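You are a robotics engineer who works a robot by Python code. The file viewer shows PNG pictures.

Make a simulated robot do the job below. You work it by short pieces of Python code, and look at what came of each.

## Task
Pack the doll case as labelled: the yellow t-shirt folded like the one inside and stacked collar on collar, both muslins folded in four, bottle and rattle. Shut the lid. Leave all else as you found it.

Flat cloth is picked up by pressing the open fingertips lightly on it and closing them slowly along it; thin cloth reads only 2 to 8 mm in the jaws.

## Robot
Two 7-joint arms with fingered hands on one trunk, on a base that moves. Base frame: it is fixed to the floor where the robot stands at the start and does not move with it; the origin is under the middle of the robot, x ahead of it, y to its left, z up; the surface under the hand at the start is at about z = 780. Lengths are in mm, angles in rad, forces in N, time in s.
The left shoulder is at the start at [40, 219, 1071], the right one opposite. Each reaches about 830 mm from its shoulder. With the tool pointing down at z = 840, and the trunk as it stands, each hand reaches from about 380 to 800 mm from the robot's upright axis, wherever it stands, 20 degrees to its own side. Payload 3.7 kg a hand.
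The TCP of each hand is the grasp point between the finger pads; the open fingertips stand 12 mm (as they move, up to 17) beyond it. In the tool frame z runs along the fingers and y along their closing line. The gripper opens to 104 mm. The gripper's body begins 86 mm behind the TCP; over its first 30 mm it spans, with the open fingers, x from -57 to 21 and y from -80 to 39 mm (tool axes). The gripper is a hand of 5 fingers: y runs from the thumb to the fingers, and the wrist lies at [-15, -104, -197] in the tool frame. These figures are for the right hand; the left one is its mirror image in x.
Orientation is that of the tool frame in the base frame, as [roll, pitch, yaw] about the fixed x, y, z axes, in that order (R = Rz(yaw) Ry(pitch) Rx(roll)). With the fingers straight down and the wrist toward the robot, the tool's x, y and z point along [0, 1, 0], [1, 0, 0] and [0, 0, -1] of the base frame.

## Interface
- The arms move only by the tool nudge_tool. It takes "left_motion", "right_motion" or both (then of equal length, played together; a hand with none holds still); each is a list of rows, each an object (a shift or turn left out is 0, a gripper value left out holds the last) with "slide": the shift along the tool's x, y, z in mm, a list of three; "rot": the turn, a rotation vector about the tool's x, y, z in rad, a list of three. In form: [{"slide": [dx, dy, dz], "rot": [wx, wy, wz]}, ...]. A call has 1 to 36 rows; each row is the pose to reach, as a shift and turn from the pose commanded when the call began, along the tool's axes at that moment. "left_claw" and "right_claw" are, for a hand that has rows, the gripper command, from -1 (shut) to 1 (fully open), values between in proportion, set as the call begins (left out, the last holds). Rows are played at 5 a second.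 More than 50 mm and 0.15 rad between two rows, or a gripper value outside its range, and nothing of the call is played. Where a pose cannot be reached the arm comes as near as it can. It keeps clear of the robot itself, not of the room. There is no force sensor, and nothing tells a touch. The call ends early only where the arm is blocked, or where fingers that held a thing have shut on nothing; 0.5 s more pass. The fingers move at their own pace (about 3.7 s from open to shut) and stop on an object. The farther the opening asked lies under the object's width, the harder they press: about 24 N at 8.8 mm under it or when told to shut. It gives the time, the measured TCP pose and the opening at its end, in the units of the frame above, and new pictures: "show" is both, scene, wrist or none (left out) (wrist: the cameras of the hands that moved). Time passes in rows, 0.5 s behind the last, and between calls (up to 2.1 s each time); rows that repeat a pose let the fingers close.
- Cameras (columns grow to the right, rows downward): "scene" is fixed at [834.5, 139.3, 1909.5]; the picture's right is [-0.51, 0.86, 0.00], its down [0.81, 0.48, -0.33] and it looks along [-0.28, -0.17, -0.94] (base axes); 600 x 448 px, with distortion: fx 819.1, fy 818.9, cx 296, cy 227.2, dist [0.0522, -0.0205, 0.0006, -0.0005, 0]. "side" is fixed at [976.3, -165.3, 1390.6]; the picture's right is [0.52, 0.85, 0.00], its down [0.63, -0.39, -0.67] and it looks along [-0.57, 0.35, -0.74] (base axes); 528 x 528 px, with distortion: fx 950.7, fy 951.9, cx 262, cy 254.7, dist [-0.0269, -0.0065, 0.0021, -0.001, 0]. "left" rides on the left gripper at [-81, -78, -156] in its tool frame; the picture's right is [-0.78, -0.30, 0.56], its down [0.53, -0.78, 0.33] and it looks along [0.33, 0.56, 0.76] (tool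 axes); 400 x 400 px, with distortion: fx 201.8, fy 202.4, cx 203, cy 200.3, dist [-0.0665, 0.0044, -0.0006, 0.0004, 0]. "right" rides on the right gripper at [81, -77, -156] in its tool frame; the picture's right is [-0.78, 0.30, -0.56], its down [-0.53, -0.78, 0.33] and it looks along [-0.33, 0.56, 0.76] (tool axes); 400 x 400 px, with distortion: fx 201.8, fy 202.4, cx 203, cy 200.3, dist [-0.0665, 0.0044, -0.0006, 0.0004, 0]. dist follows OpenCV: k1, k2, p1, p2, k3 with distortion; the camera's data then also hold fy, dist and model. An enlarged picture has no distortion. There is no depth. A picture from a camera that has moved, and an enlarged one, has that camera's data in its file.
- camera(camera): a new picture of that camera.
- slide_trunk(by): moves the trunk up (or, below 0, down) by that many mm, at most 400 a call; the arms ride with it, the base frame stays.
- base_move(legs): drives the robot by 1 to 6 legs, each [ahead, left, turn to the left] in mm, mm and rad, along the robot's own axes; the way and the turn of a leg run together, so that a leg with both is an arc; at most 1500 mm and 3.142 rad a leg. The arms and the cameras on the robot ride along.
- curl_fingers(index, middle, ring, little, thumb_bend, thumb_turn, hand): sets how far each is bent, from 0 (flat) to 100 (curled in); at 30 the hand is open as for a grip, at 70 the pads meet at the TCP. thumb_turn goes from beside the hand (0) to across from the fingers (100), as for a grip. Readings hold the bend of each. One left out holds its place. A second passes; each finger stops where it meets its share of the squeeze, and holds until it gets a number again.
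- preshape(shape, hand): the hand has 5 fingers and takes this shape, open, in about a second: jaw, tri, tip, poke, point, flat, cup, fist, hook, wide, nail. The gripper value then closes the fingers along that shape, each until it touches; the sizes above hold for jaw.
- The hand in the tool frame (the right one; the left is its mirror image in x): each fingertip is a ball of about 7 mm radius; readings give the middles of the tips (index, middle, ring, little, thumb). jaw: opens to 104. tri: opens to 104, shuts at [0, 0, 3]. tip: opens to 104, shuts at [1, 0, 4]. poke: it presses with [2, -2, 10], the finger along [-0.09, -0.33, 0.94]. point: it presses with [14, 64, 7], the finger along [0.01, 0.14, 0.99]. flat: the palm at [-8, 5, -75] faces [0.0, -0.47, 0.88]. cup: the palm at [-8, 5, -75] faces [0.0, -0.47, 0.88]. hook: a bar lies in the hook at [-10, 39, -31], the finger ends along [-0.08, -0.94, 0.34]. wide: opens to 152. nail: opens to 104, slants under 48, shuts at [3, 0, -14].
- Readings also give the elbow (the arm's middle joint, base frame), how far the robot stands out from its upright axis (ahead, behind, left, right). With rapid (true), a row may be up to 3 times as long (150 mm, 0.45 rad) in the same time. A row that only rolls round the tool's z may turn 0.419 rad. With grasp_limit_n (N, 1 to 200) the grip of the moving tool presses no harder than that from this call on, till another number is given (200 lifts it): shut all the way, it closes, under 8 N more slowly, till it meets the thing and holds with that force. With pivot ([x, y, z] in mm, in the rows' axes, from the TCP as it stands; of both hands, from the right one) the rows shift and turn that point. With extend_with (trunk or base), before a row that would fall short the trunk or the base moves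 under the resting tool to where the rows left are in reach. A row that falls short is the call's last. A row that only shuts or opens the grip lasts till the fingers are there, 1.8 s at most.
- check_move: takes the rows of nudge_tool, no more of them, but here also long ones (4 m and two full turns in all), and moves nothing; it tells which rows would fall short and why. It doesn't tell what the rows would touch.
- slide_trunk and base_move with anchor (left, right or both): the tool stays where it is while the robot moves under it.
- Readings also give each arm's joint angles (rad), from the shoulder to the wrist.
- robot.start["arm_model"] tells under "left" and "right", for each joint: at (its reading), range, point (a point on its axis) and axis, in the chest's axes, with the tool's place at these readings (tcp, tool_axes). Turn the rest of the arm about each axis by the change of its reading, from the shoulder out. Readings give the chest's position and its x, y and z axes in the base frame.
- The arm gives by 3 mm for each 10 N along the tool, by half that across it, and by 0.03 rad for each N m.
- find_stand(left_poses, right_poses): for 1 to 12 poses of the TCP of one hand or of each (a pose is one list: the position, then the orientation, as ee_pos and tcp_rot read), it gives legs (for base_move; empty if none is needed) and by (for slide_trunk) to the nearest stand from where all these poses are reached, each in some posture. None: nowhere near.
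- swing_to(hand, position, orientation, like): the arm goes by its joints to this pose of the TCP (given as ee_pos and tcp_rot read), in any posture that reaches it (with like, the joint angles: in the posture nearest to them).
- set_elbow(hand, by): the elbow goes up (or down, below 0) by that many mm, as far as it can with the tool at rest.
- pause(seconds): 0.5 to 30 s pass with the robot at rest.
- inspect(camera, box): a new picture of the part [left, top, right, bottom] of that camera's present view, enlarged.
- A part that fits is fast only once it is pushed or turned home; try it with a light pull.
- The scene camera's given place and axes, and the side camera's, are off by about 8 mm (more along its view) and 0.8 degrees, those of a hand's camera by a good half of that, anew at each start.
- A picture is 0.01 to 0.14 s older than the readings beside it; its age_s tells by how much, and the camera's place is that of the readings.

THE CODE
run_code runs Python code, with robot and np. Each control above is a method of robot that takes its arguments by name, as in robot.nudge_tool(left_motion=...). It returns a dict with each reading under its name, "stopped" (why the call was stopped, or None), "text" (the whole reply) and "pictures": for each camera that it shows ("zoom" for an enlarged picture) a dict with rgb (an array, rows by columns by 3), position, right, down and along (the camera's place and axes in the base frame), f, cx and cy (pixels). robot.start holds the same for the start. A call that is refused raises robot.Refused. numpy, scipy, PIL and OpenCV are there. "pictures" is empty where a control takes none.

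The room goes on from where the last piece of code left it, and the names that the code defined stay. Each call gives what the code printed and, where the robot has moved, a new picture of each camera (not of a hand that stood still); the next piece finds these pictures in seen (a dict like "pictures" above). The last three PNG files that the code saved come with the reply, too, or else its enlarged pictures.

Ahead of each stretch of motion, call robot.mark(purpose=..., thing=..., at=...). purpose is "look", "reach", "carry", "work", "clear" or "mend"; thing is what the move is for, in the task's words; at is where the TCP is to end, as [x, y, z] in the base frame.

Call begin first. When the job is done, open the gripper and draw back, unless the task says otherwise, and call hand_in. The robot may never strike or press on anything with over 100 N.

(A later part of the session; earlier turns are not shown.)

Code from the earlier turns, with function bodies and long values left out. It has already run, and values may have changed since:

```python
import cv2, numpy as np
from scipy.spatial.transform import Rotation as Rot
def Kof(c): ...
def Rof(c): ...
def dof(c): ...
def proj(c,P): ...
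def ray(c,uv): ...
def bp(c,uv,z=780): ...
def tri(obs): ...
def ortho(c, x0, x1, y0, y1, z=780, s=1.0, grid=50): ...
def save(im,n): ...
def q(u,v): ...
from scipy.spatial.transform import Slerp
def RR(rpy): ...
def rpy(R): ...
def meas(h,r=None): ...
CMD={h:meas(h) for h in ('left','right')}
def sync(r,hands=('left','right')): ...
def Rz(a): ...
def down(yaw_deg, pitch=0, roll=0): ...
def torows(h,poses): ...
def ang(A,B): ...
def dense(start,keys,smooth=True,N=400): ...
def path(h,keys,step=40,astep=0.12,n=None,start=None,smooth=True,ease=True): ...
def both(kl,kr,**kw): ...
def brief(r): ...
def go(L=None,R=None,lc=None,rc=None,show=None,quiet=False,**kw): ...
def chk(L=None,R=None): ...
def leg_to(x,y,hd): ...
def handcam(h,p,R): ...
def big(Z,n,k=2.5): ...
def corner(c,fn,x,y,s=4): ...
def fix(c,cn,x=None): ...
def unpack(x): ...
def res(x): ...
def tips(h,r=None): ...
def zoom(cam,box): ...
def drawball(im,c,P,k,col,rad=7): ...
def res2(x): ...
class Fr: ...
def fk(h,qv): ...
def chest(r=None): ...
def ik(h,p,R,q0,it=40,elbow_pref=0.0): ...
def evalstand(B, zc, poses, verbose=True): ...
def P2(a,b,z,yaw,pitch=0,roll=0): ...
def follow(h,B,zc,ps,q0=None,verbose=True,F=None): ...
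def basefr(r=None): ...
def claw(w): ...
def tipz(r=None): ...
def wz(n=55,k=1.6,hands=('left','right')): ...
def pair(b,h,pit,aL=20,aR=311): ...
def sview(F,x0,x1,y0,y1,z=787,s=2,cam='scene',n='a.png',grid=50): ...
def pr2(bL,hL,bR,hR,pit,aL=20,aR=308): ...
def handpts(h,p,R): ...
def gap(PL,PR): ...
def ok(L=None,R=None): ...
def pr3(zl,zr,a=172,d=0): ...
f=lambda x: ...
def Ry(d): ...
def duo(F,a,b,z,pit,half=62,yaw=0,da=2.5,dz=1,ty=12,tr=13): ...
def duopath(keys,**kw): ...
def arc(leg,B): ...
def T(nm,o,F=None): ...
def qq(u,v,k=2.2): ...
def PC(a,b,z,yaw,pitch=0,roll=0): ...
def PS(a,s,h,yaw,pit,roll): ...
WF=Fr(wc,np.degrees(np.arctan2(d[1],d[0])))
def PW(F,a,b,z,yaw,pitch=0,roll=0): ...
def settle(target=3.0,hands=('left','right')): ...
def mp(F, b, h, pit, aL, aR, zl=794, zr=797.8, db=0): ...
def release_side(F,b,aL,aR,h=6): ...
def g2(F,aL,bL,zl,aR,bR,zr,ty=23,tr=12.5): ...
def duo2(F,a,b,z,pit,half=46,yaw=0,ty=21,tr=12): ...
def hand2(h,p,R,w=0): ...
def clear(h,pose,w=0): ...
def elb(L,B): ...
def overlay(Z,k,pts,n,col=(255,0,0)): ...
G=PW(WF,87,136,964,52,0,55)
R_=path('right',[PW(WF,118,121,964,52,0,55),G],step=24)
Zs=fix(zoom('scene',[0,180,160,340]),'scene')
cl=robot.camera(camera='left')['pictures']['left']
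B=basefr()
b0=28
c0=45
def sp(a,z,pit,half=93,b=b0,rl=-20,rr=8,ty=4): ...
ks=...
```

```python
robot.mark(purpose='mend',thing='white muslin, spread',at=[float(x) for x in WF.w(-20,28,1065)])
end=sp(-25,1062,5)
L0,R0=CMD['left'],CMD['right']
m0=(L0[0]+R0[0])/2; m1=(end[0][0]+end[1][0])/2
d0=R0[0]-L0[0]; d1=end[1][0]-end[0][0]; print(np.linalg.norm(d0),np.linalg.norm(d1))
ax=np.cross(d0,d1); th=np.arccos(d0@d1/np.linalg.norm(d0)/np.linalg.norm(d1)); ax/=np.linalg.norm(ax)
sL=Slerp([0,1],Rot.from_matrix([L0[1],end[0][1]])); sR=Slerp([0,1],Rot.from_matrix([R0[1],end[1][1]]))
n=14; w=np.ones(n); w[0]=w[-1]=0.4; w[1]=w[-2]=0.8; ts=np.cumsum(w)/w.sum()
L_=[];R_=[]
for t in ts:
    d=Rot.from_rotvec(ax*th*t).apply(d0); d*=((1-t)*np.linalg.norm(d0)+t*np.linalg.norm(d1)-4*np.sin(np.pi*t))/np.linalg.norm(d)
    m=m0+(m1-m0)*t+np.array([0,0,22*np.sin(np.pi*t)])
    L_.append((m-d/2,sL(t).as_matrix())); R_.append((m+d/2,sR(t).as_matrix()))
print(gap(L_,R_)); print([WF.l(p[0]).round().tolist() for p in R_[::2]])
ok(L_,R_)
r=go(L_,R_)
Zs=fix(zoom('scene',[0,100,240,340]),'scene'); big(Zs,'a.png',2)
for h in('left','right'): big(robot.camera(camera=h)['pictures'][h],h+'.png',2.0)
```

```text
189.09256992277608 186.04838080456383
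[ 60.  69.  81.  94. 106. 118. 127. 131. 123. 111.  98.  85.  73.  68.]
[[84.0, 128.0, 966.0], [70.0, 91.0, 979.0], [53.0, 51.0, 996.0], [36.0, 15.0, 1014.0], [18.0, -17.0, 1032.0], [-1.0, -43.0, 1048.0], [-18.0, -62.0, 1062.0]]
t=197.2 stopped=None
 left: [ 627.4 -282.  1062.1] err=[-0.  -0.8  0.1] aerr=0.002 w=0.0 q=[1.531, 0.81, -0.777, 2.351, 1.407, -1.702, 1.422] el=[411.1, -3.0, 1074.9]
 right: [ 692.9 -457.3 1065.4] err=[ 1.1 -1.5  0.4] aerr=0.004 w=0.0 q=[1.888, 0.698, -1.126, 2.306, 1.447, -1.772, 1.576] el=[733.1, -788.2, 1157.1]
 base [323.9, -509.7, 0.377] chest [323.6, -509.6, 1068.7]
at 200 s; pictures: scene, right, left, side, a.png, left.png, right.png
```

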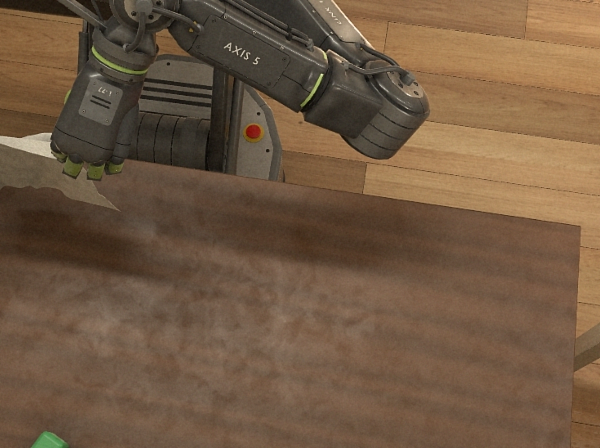

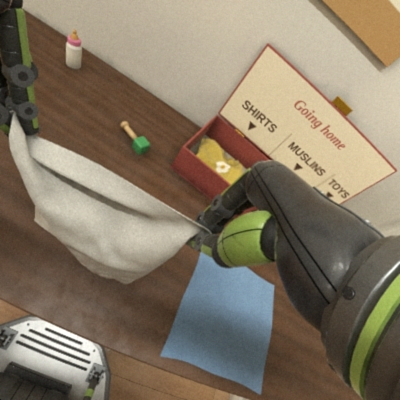

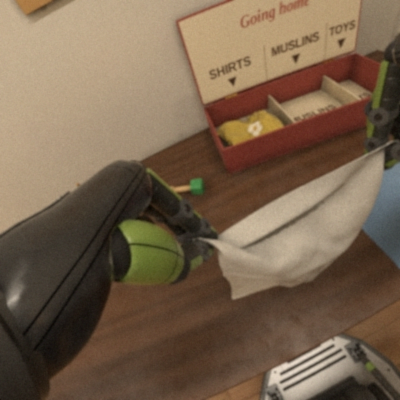

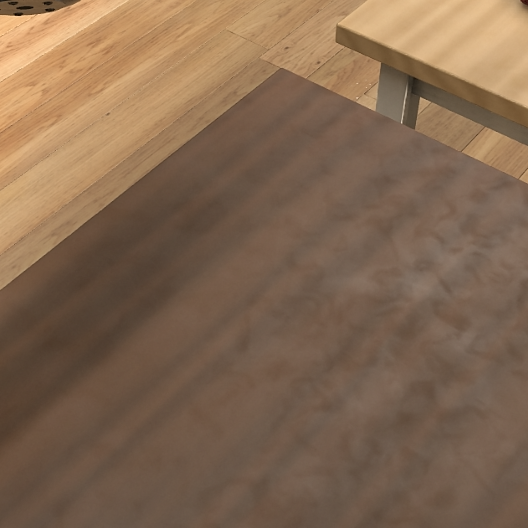

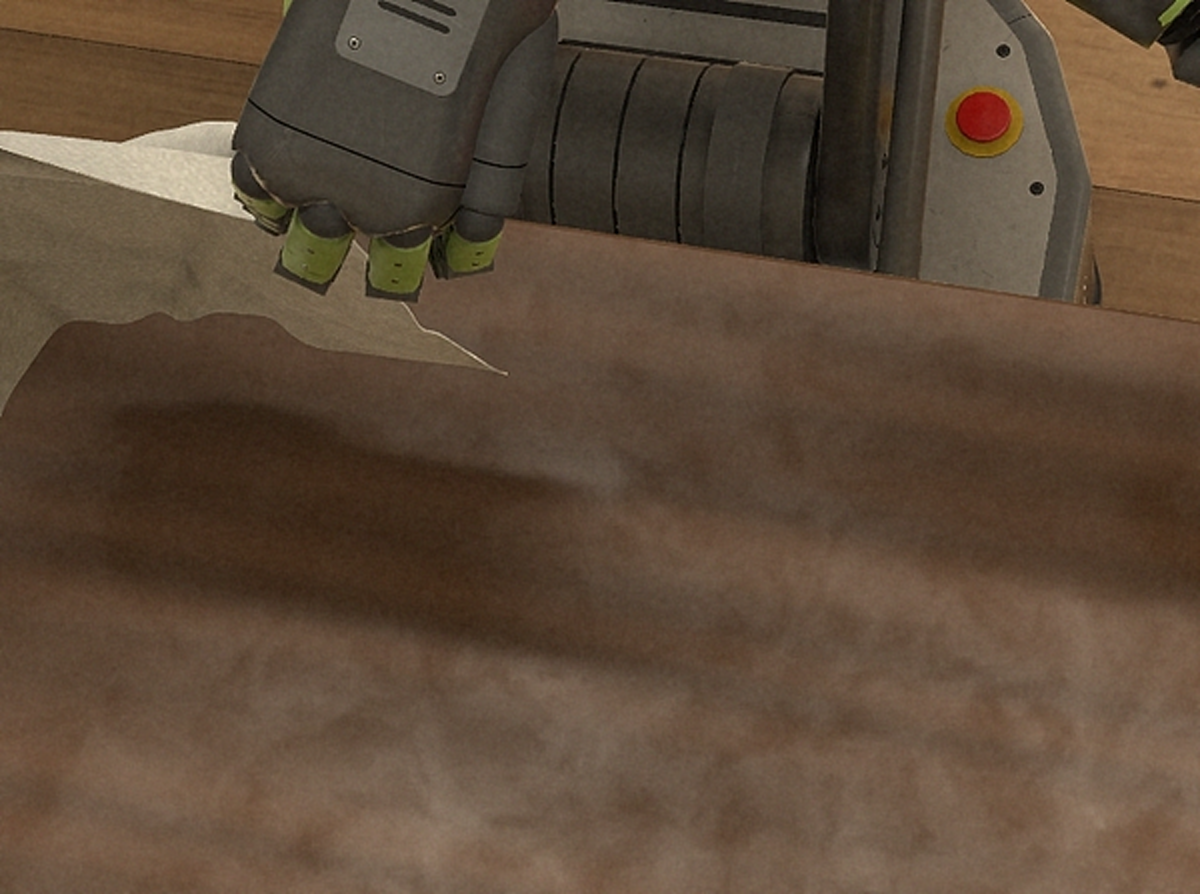

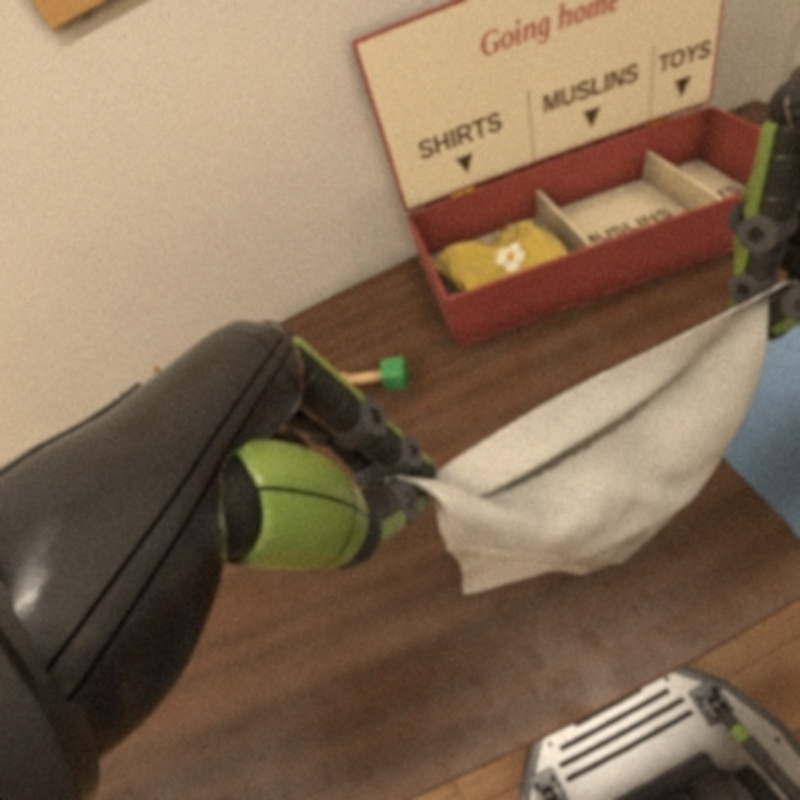

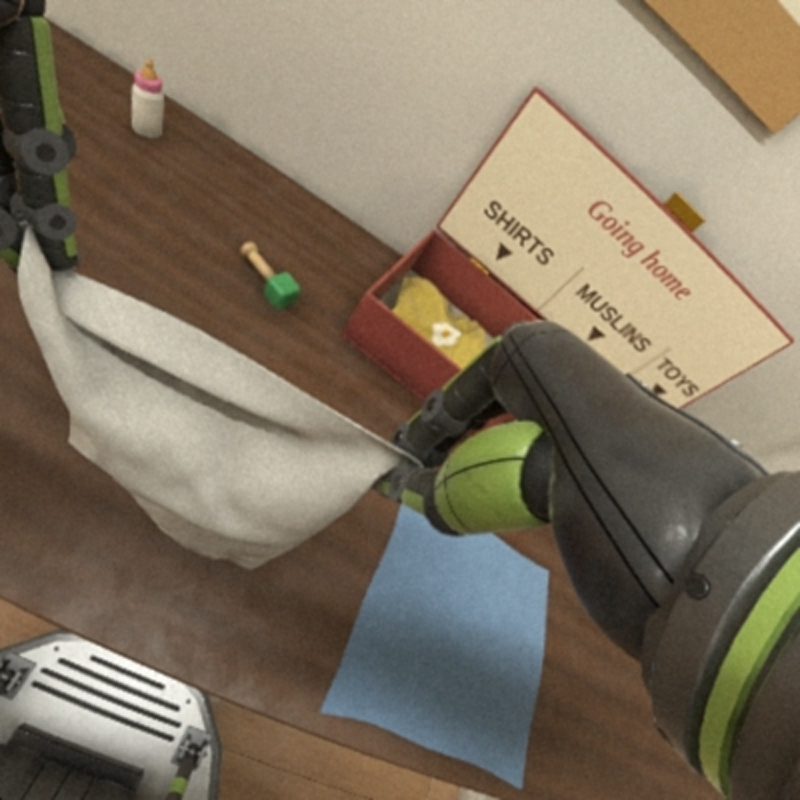

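```python
Zs=fix(zoom('scene',[0,110,140,250]),'scene'); big(Zs,'a.png',2)
Zl=fix(zoom('left',[190,120,400,330]),'left'); big(Zl,'b.png',2.2)
Zr=fix(zoom('right',[0,90,220,310]),'right'); big(Zr,'c.png',2.2)
```

```text
at 200 s; pictures: a.png, b.png, c.png
```

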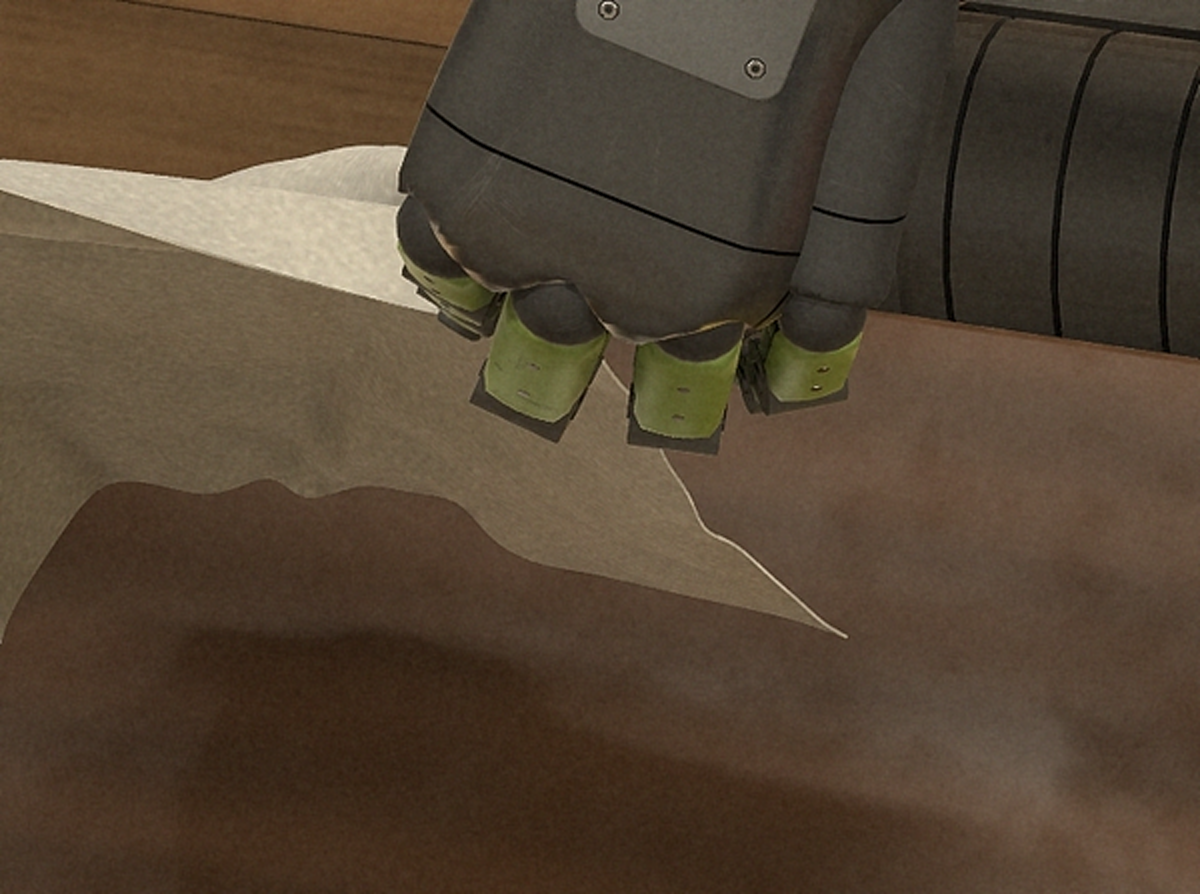

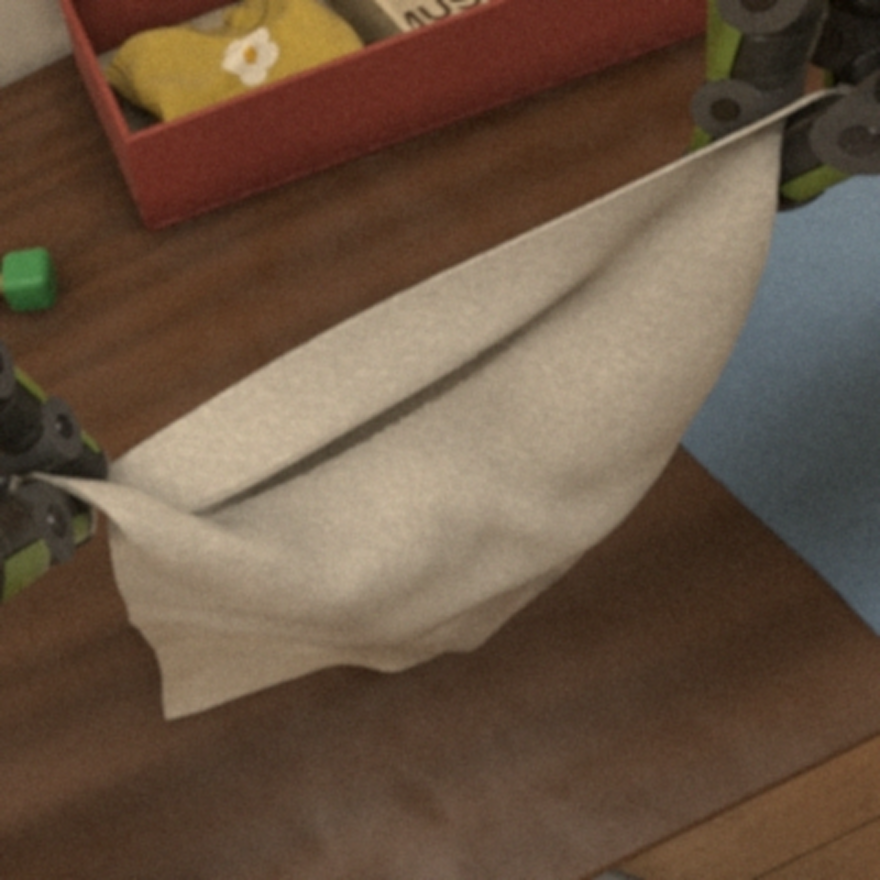

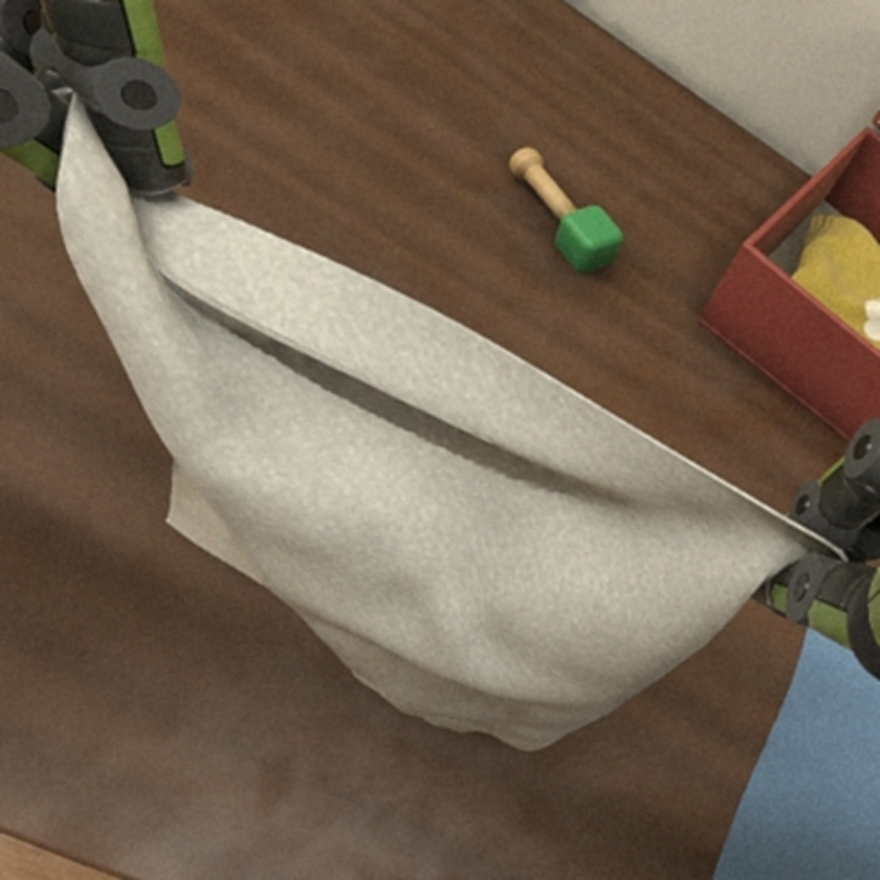

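```python
b0=45
keys=[sp(90,1068,10,half=95,b=38),sp(200,1056,16,half=97,b=b0),sp(212,1030,18,half=97,b=b0),sp(180,995,18,half=97,b=b0),sp(110,925,14,half=97,b=b0,rl=-17),sp(40,855,8,half=97,b=b0,rl=-14),sp(-18,810,2,half=97,b=b0,rl=-10)]
L_,R_=duopath(keys,step=32); print(len(L_),gap(L_,R_))
B=basefr(); follow('left',B,1069,L_[-3:],F=WF); follow('right',B,1069,R_[-3:],F=WF)
print([round(np.linalg.norm(a[0]-b[0])) for a,b in zip(L_,R_)])
ok(L_,R_)
robot.mark(purpose='mend',thing='white muslin, lay flat',at=[float(x) for x in keys[-1][0][0]])
r=go(L_,R_)
sview(WF,-120,280,-130,230,s=2.5)
for h in('left','right'): big(robot.camera(camera=h)['pictures'][h],h+'.png',2.0)
```

```text
20 [68. 69. 70. 71. 73. 74. 75. 76. 76. 76. 75. 72. 69. 66. 63. 61. 58. 53.
 48. 46.]
l [ 19. 142. 837.] err 0.0 marg 0.73 reach 261 [ 1.11  0.98 -1.29  2.39  0.65 -1.28  1.38] el [214. 471. 988.] wr [ 292.  189. 1016.]
l [ -6. 142. 819.] err 0.0 marg 0.67 reach 248 [ 1.07  0.97 -1.32  2.44  0.62 -1.34  1.41] el [212. 470. 980.] wr [ 275.  184. 1004.]
l [-18. 142. 810.] err 0.0 marg 0.64 reach 242 [ 1.04  0.97 -1.33  2.46  0.6  -1.37  1.42] el [210. 469. 975.] wr [266. 182. 998.]
r [ 22. -52. 840.] err 0.0 marg 0.52 reach 267 [ 1.44  0.71 -1.63  2.37  0.64 -1.49  1.72] el [ 289. -412. 1035.] wr [ 281. -119. 1022.]
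r [ -3. -52. 822.] err 0.0 marg 0.47 reach 256 [ 1.34  0.71 -1.61  2.41  0.61 -1.54  1.73] el [ 285. -411. 1012.] wr [ 265. -118. 1009.]
r [-15. -52. 813.] err 0.0 marg 0.45 reach 250 [ 1.3   0.71 -1.6   2.43  0.59 -1.56  1.73] el [ 283. -410. 1001.] wr [ 257. -118. 1003.]
[187, 188, 189, 190, 191, 192, 193, 194, 194, 194, 194, 194, 194, 194, 194, 194, 194, 194, 194, 194]
t=204.4 stopped=None
 left: [ 627.4 -260.5  810.5] err=[ 0.3 -1.4  0.5] aerr=0.006 w=0.0 q=[0.878, 0.929, -1.138, 2.459, 0.593, -1.426, 1.323] el=[341.0, -6.1, 945.0]
 right: [ 694.4 -440.8  813.5] err=[0.3 0.4 0.5] aerr=0.008 w=0.0 q=[1.267, 0.71, -1.56, 2.433, 0.579, -1.571, 1.705] el=[736.0, -788.1, 993.9]
 base [323.9, -509.7, 0.377] chest [323.3, -509.6, 1068.9]
at 204 s; pictures: scene, right, left, side, a.png, left.png, right.png
```

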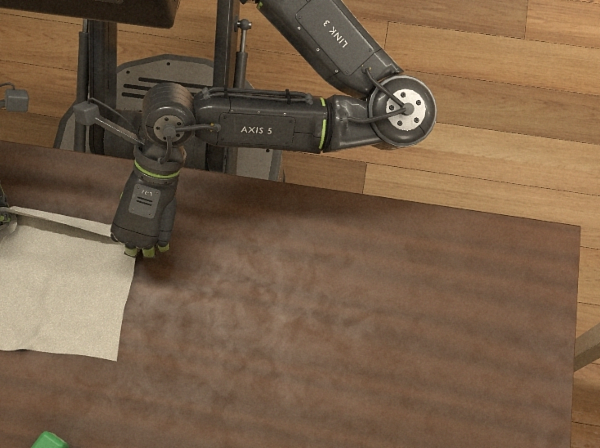

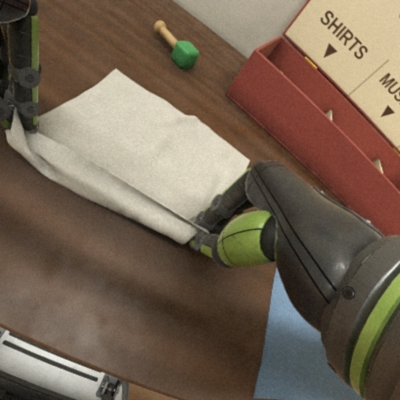

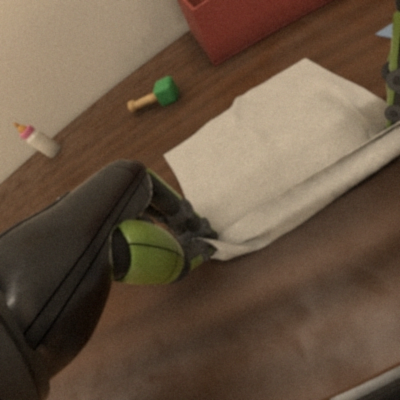

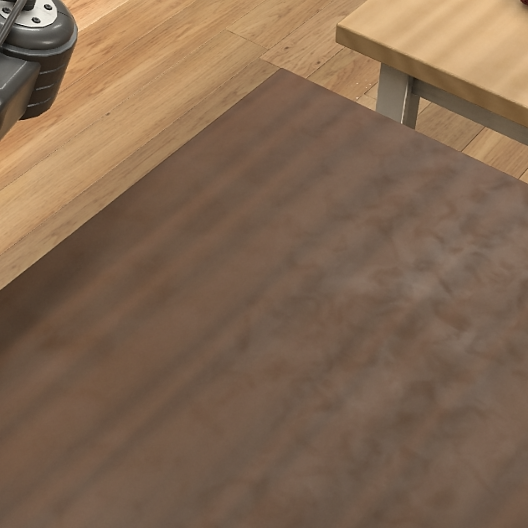

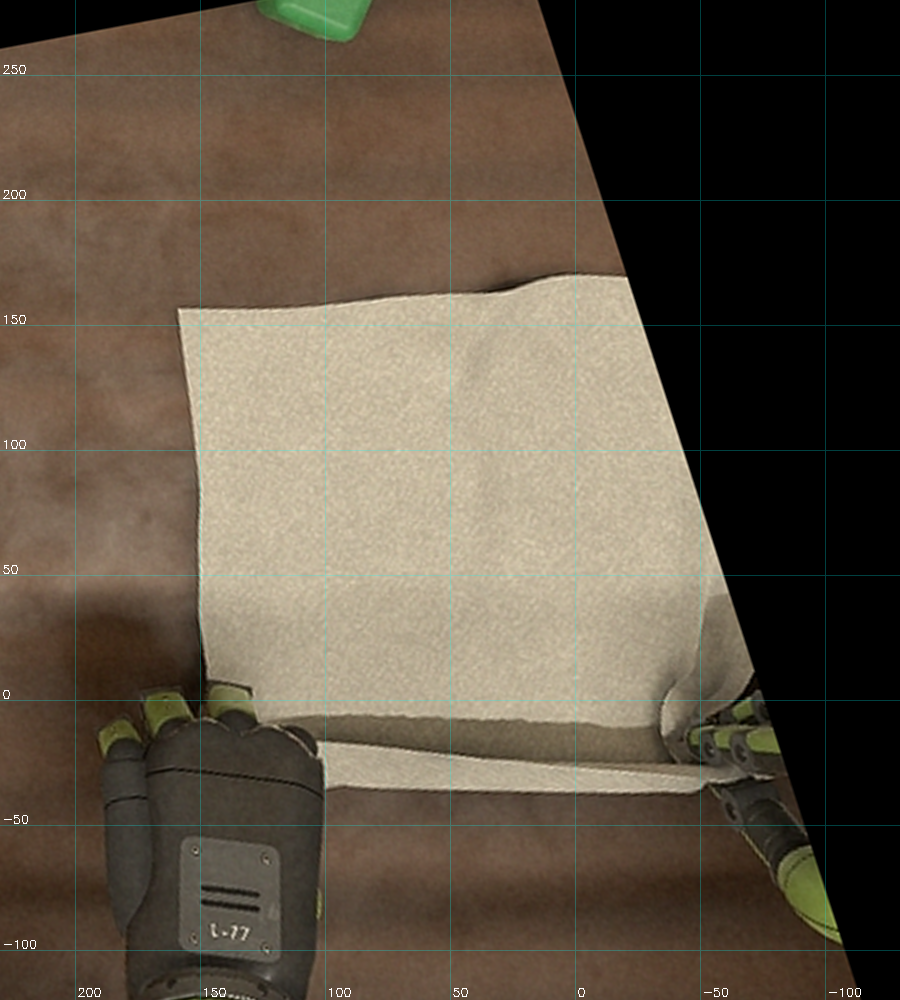

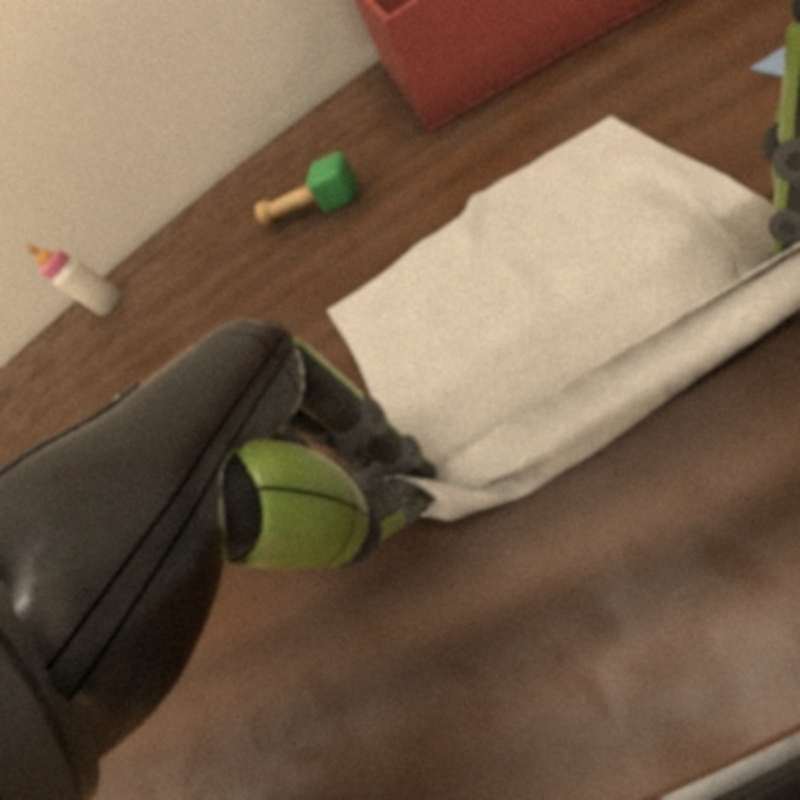

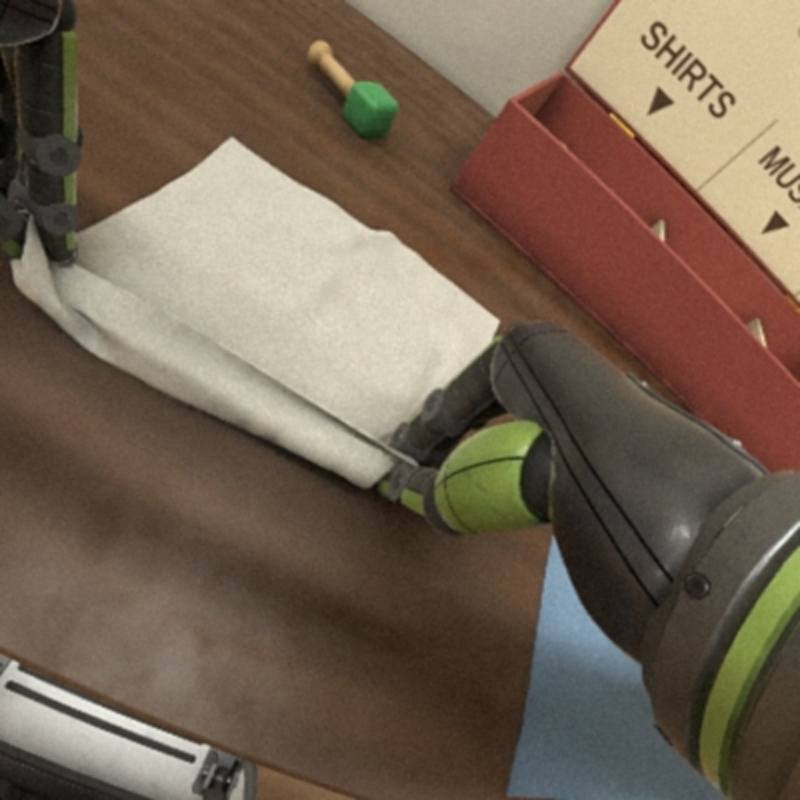

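```python
robot.mark(purpose='mend',thing='white muslin, lay flat',at=[float(x) for x in WF.w(-68,142,810)])
r=robot.base_move(legs=[[-50,0,0]]); sync(r); brief(r)
print([WF.l(meas(h)[0]).round(1) for h in('left','right')])
sview(WF,-140,260,-130,230,s=2.5)
for h in('left','right'): big(robot.camera(camera=h)['pictures'][h],h+'.png',2.0)
```

```text
t=205.9 stopped=None
 left: [ 581.6 -278.5  810.2] err=[0. 0. 0.] aerr=0.000 w=0.0 q=[0.878, 0.927, -1.138, 2.456, 0.595, -1.426, 1.321] el=[295.1, -24.0, 944.9]
 right: [ 648.3 -459.4  813.6] err=[0. 0. 0.] aerr=0.000 w=0.0 q=[1.267, 0.71, -1.56, 2.431, 0.581, -1.571, 1.703] el=[689.9, -806.9, 994.1]
 base [273.2, -527.6, 0.377] chest [277.1, -527.9, 1068.9]
[array([-67.3, 138.7, 810.2]), array([-64.2, -54. , 813.6])]
at 206 s; pictures: scene, right, left, side, a.png, left.png, right.png
```

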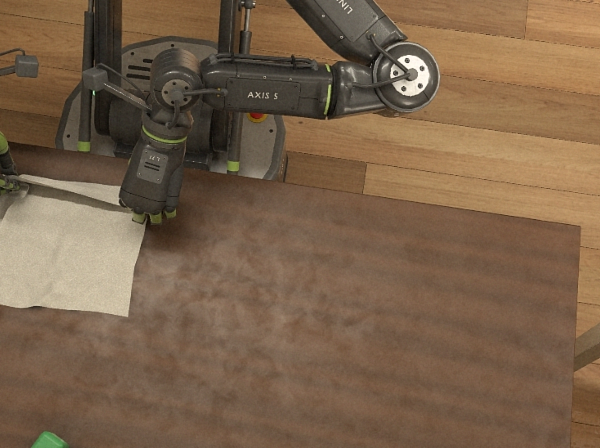

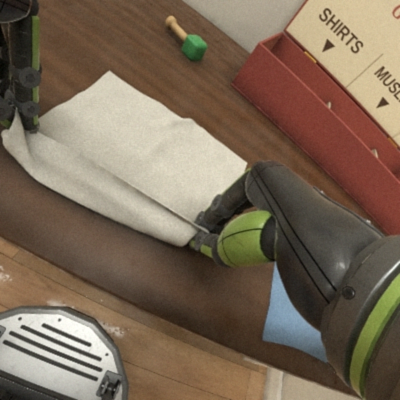

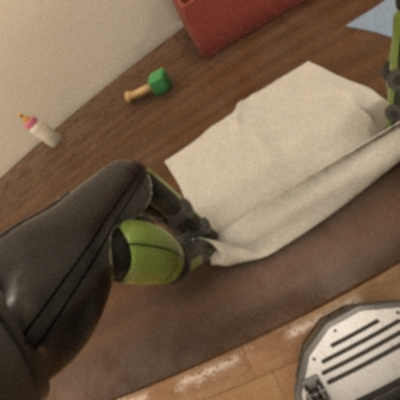

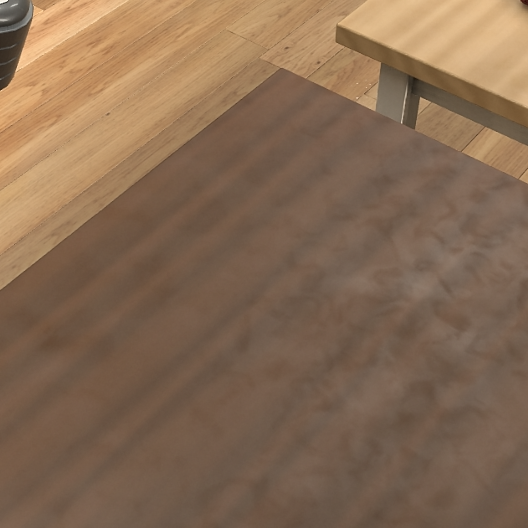

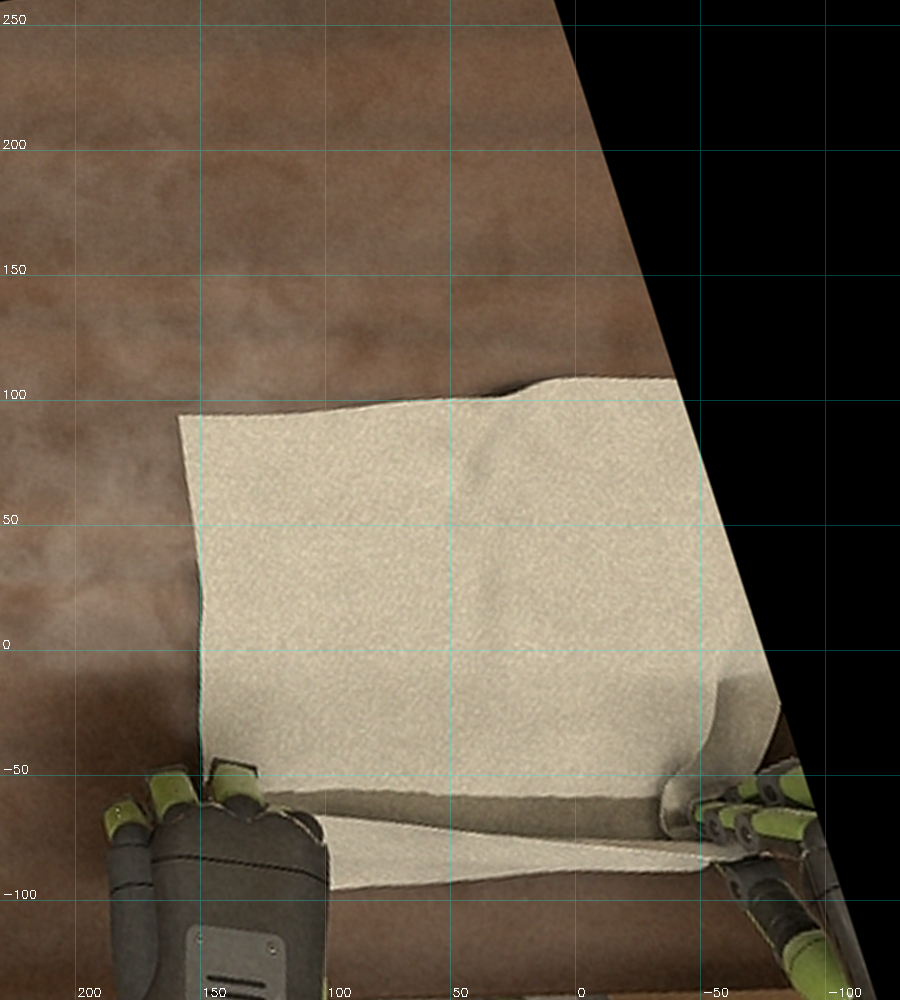

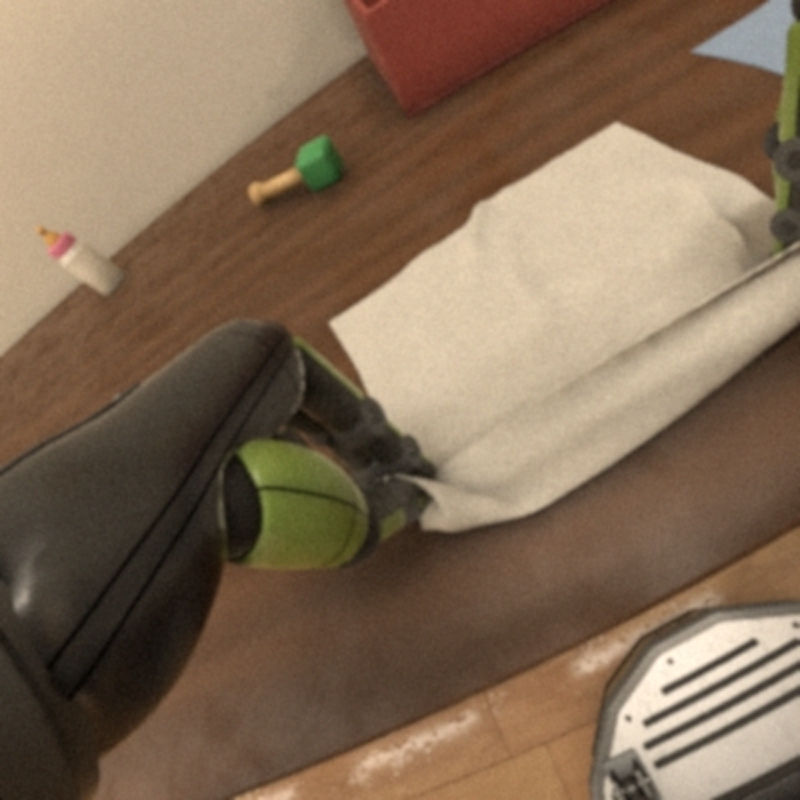

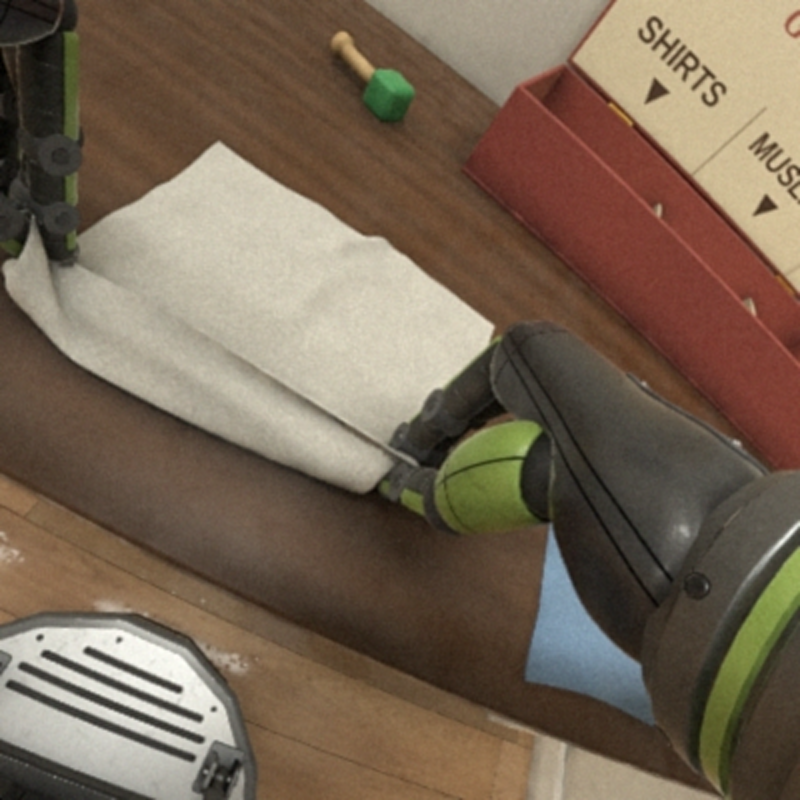

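```python
Zs=fix(zoom('scene',[0,140,180,320]),'scene'); big(Zs,'a.png',2)
Zl=fix(zoom('left',[160,170,290,300]),'left'); big(Zl,'b.png',2.2)
Zr=fix(zoom('right',[0,80,110,190]),'right'); big(Zr,'c.png',2.2)
```

```text
at 206 s; pictures: a.png, b.png, c.png
```

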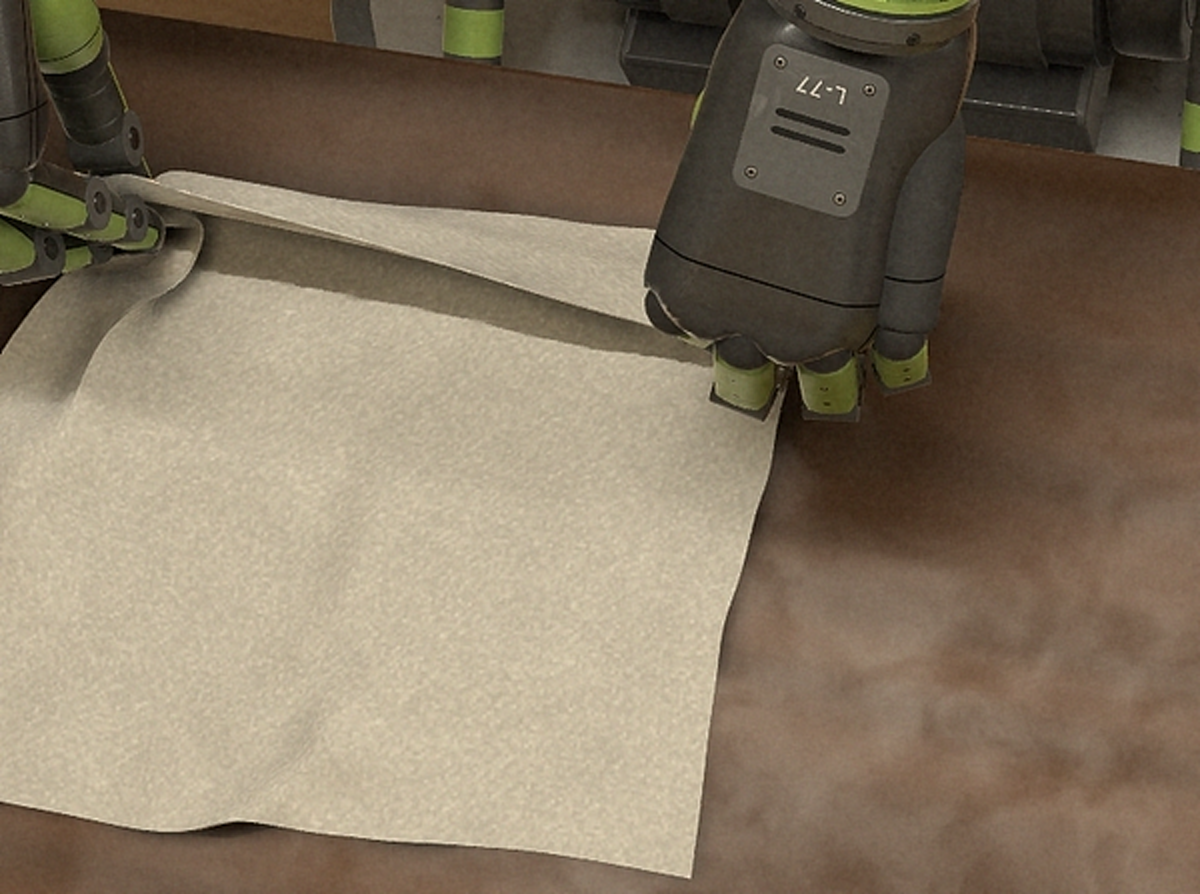

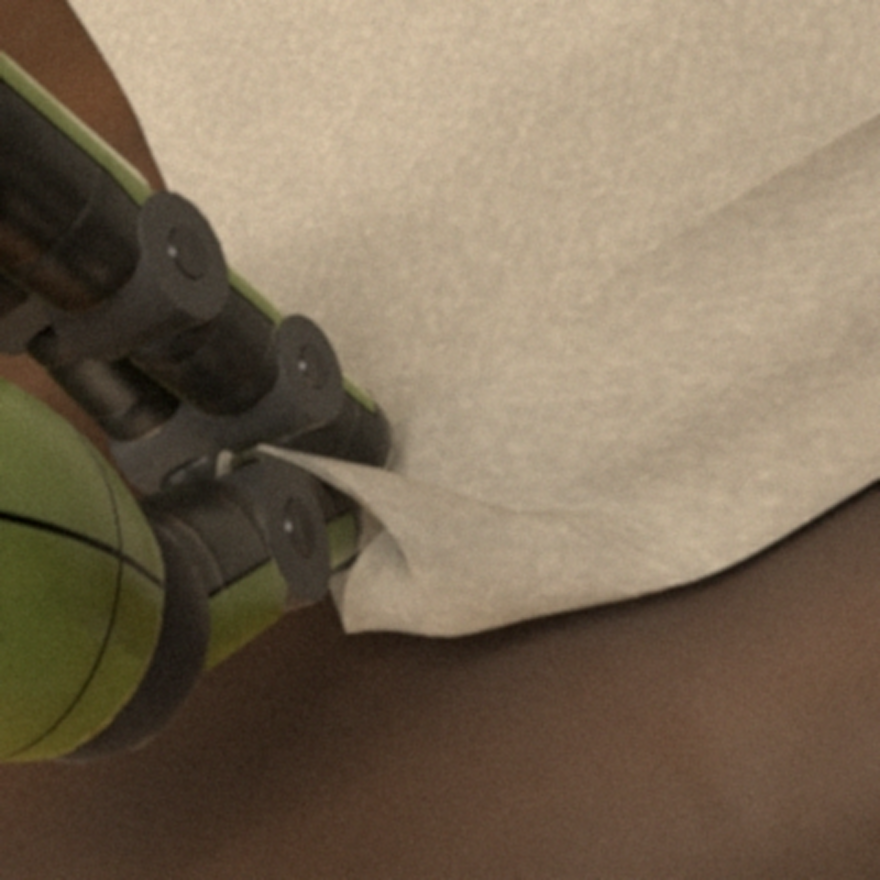

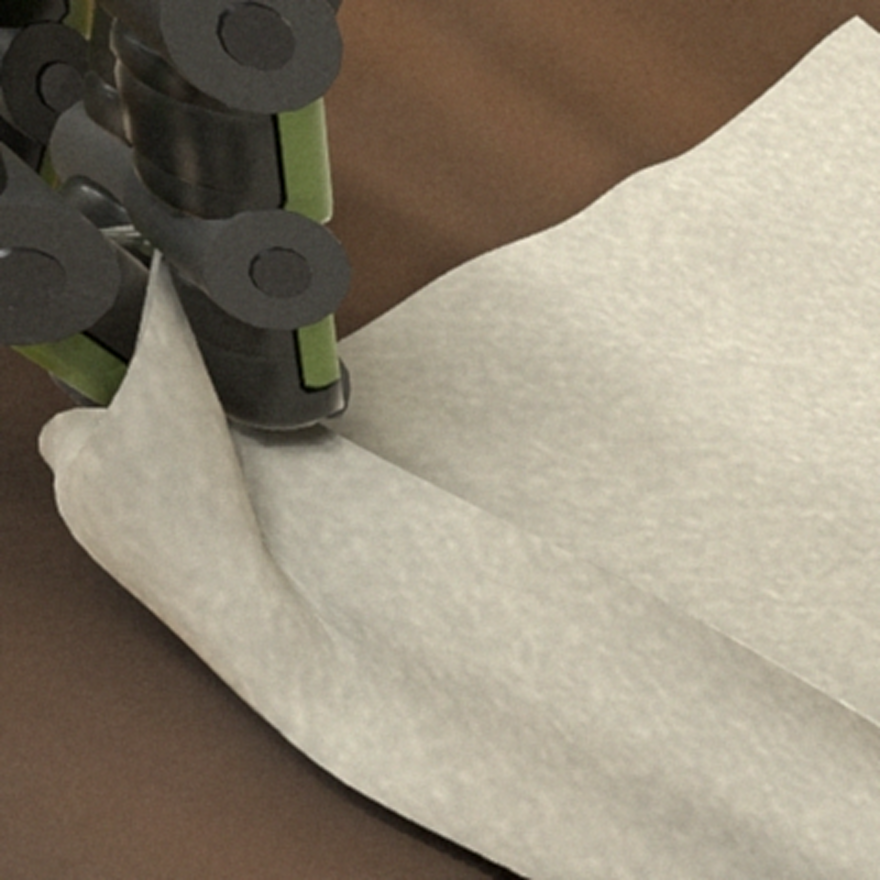

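```python
robot.mark(purpose='mend',thing='white muslin, let go left corner',at=[float(x) for x in WF.w(-75,110,875)])
L0=CMD['left']
L_=[L0,(L0[0]+[0,0,2],L0[1]),(L0[0]+[0,0,8],L0[1])]
L_+=path('left',[PW(WF,-72,138,840,-8,-2,-9),PW(WF,-75,125,880,-35,-3,-8)],start=L_[-1],step=22,astep=0.12)
B=basefr(); follow('left',B,1069,L_[::2],F=WF); print(gap(L_,[CMD['right']]*len(L_)))
ok(L_)
r=go(L_,lc=claw(36))
Zs=fix(zoom('scene',[0,140,180,320]),'scene'); big(Zs,'a.png',2)
for h in('left','right'): big(robot.camera(camera=h)['pictures'][h],h+'.png',2.0)
```

```text
l [-67. 139. 810.] err 0.0 marg 0.61 reach 246 [ 0.93  0.93 -1.2   2.45  0.6  -1.4   1.35] el [206. 463. 954.] wr [271. 180. 998.]
l [-67. 139. 818.] err 0.0 marg 0.61 reach 244 [ 1.    0.94 -1.24  2.45  0.63 -1.4   1.38] el [211. 465. 966.] wr [ 271.  180. 1006.]
l [-72. 137. 847.] err 0.0 marg 0.63 reach 252 [ 1.19  0.95 -1.27  2.43  0.9  -1.37  1.26] el [ 225.  467. 1002.] wr [ 286.  183. 1044.]
l [-74. 131. 873.] err 0.0 marg 0.75 reach 266 [ 1.31  0.98 -1.28  2.38  1.13 -1.25  0.98] el [ 226.  472. 1027.] wr [ 303.  192. 1070.]
l [-75. 125. 880.] err 0.0 marg 0.82 reach 281 [ 1.35  0.98 -1.29  2.32  1.26 -1.19  0.76] el [ 228.  471. 1033.] wr [ 318.  195. 1078.]
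[46. 46. 46. 48. 57. 69. 80. 88. 91.]
t=208.9 stopped=None
 left: [ 579.7 -293.9  880.6] err=[0.8 0.1 0.6] aerr=0.004 w=36.8 q=[1.108, 0.922, -1.0, 2.33, 1.227, -1.346, 0.702] el=[319.0, -15.0, 986.9]
 right: [ 648.4 -459.2  813.5] err=[ 0.1  0.2 -0.1] aerr=0.002 w=0.0 q=[1.267, 0.709, -1.56, 2.433, 0.583, -1.573, 1.707] el=[689.9, -805.9, 994.0]
 base [273.2, -527.6, 0.377] chest [277.6, -527.8, 1068.9]
at 209 s; pictures: scene, left, side, a.png, left.png, right.png
```

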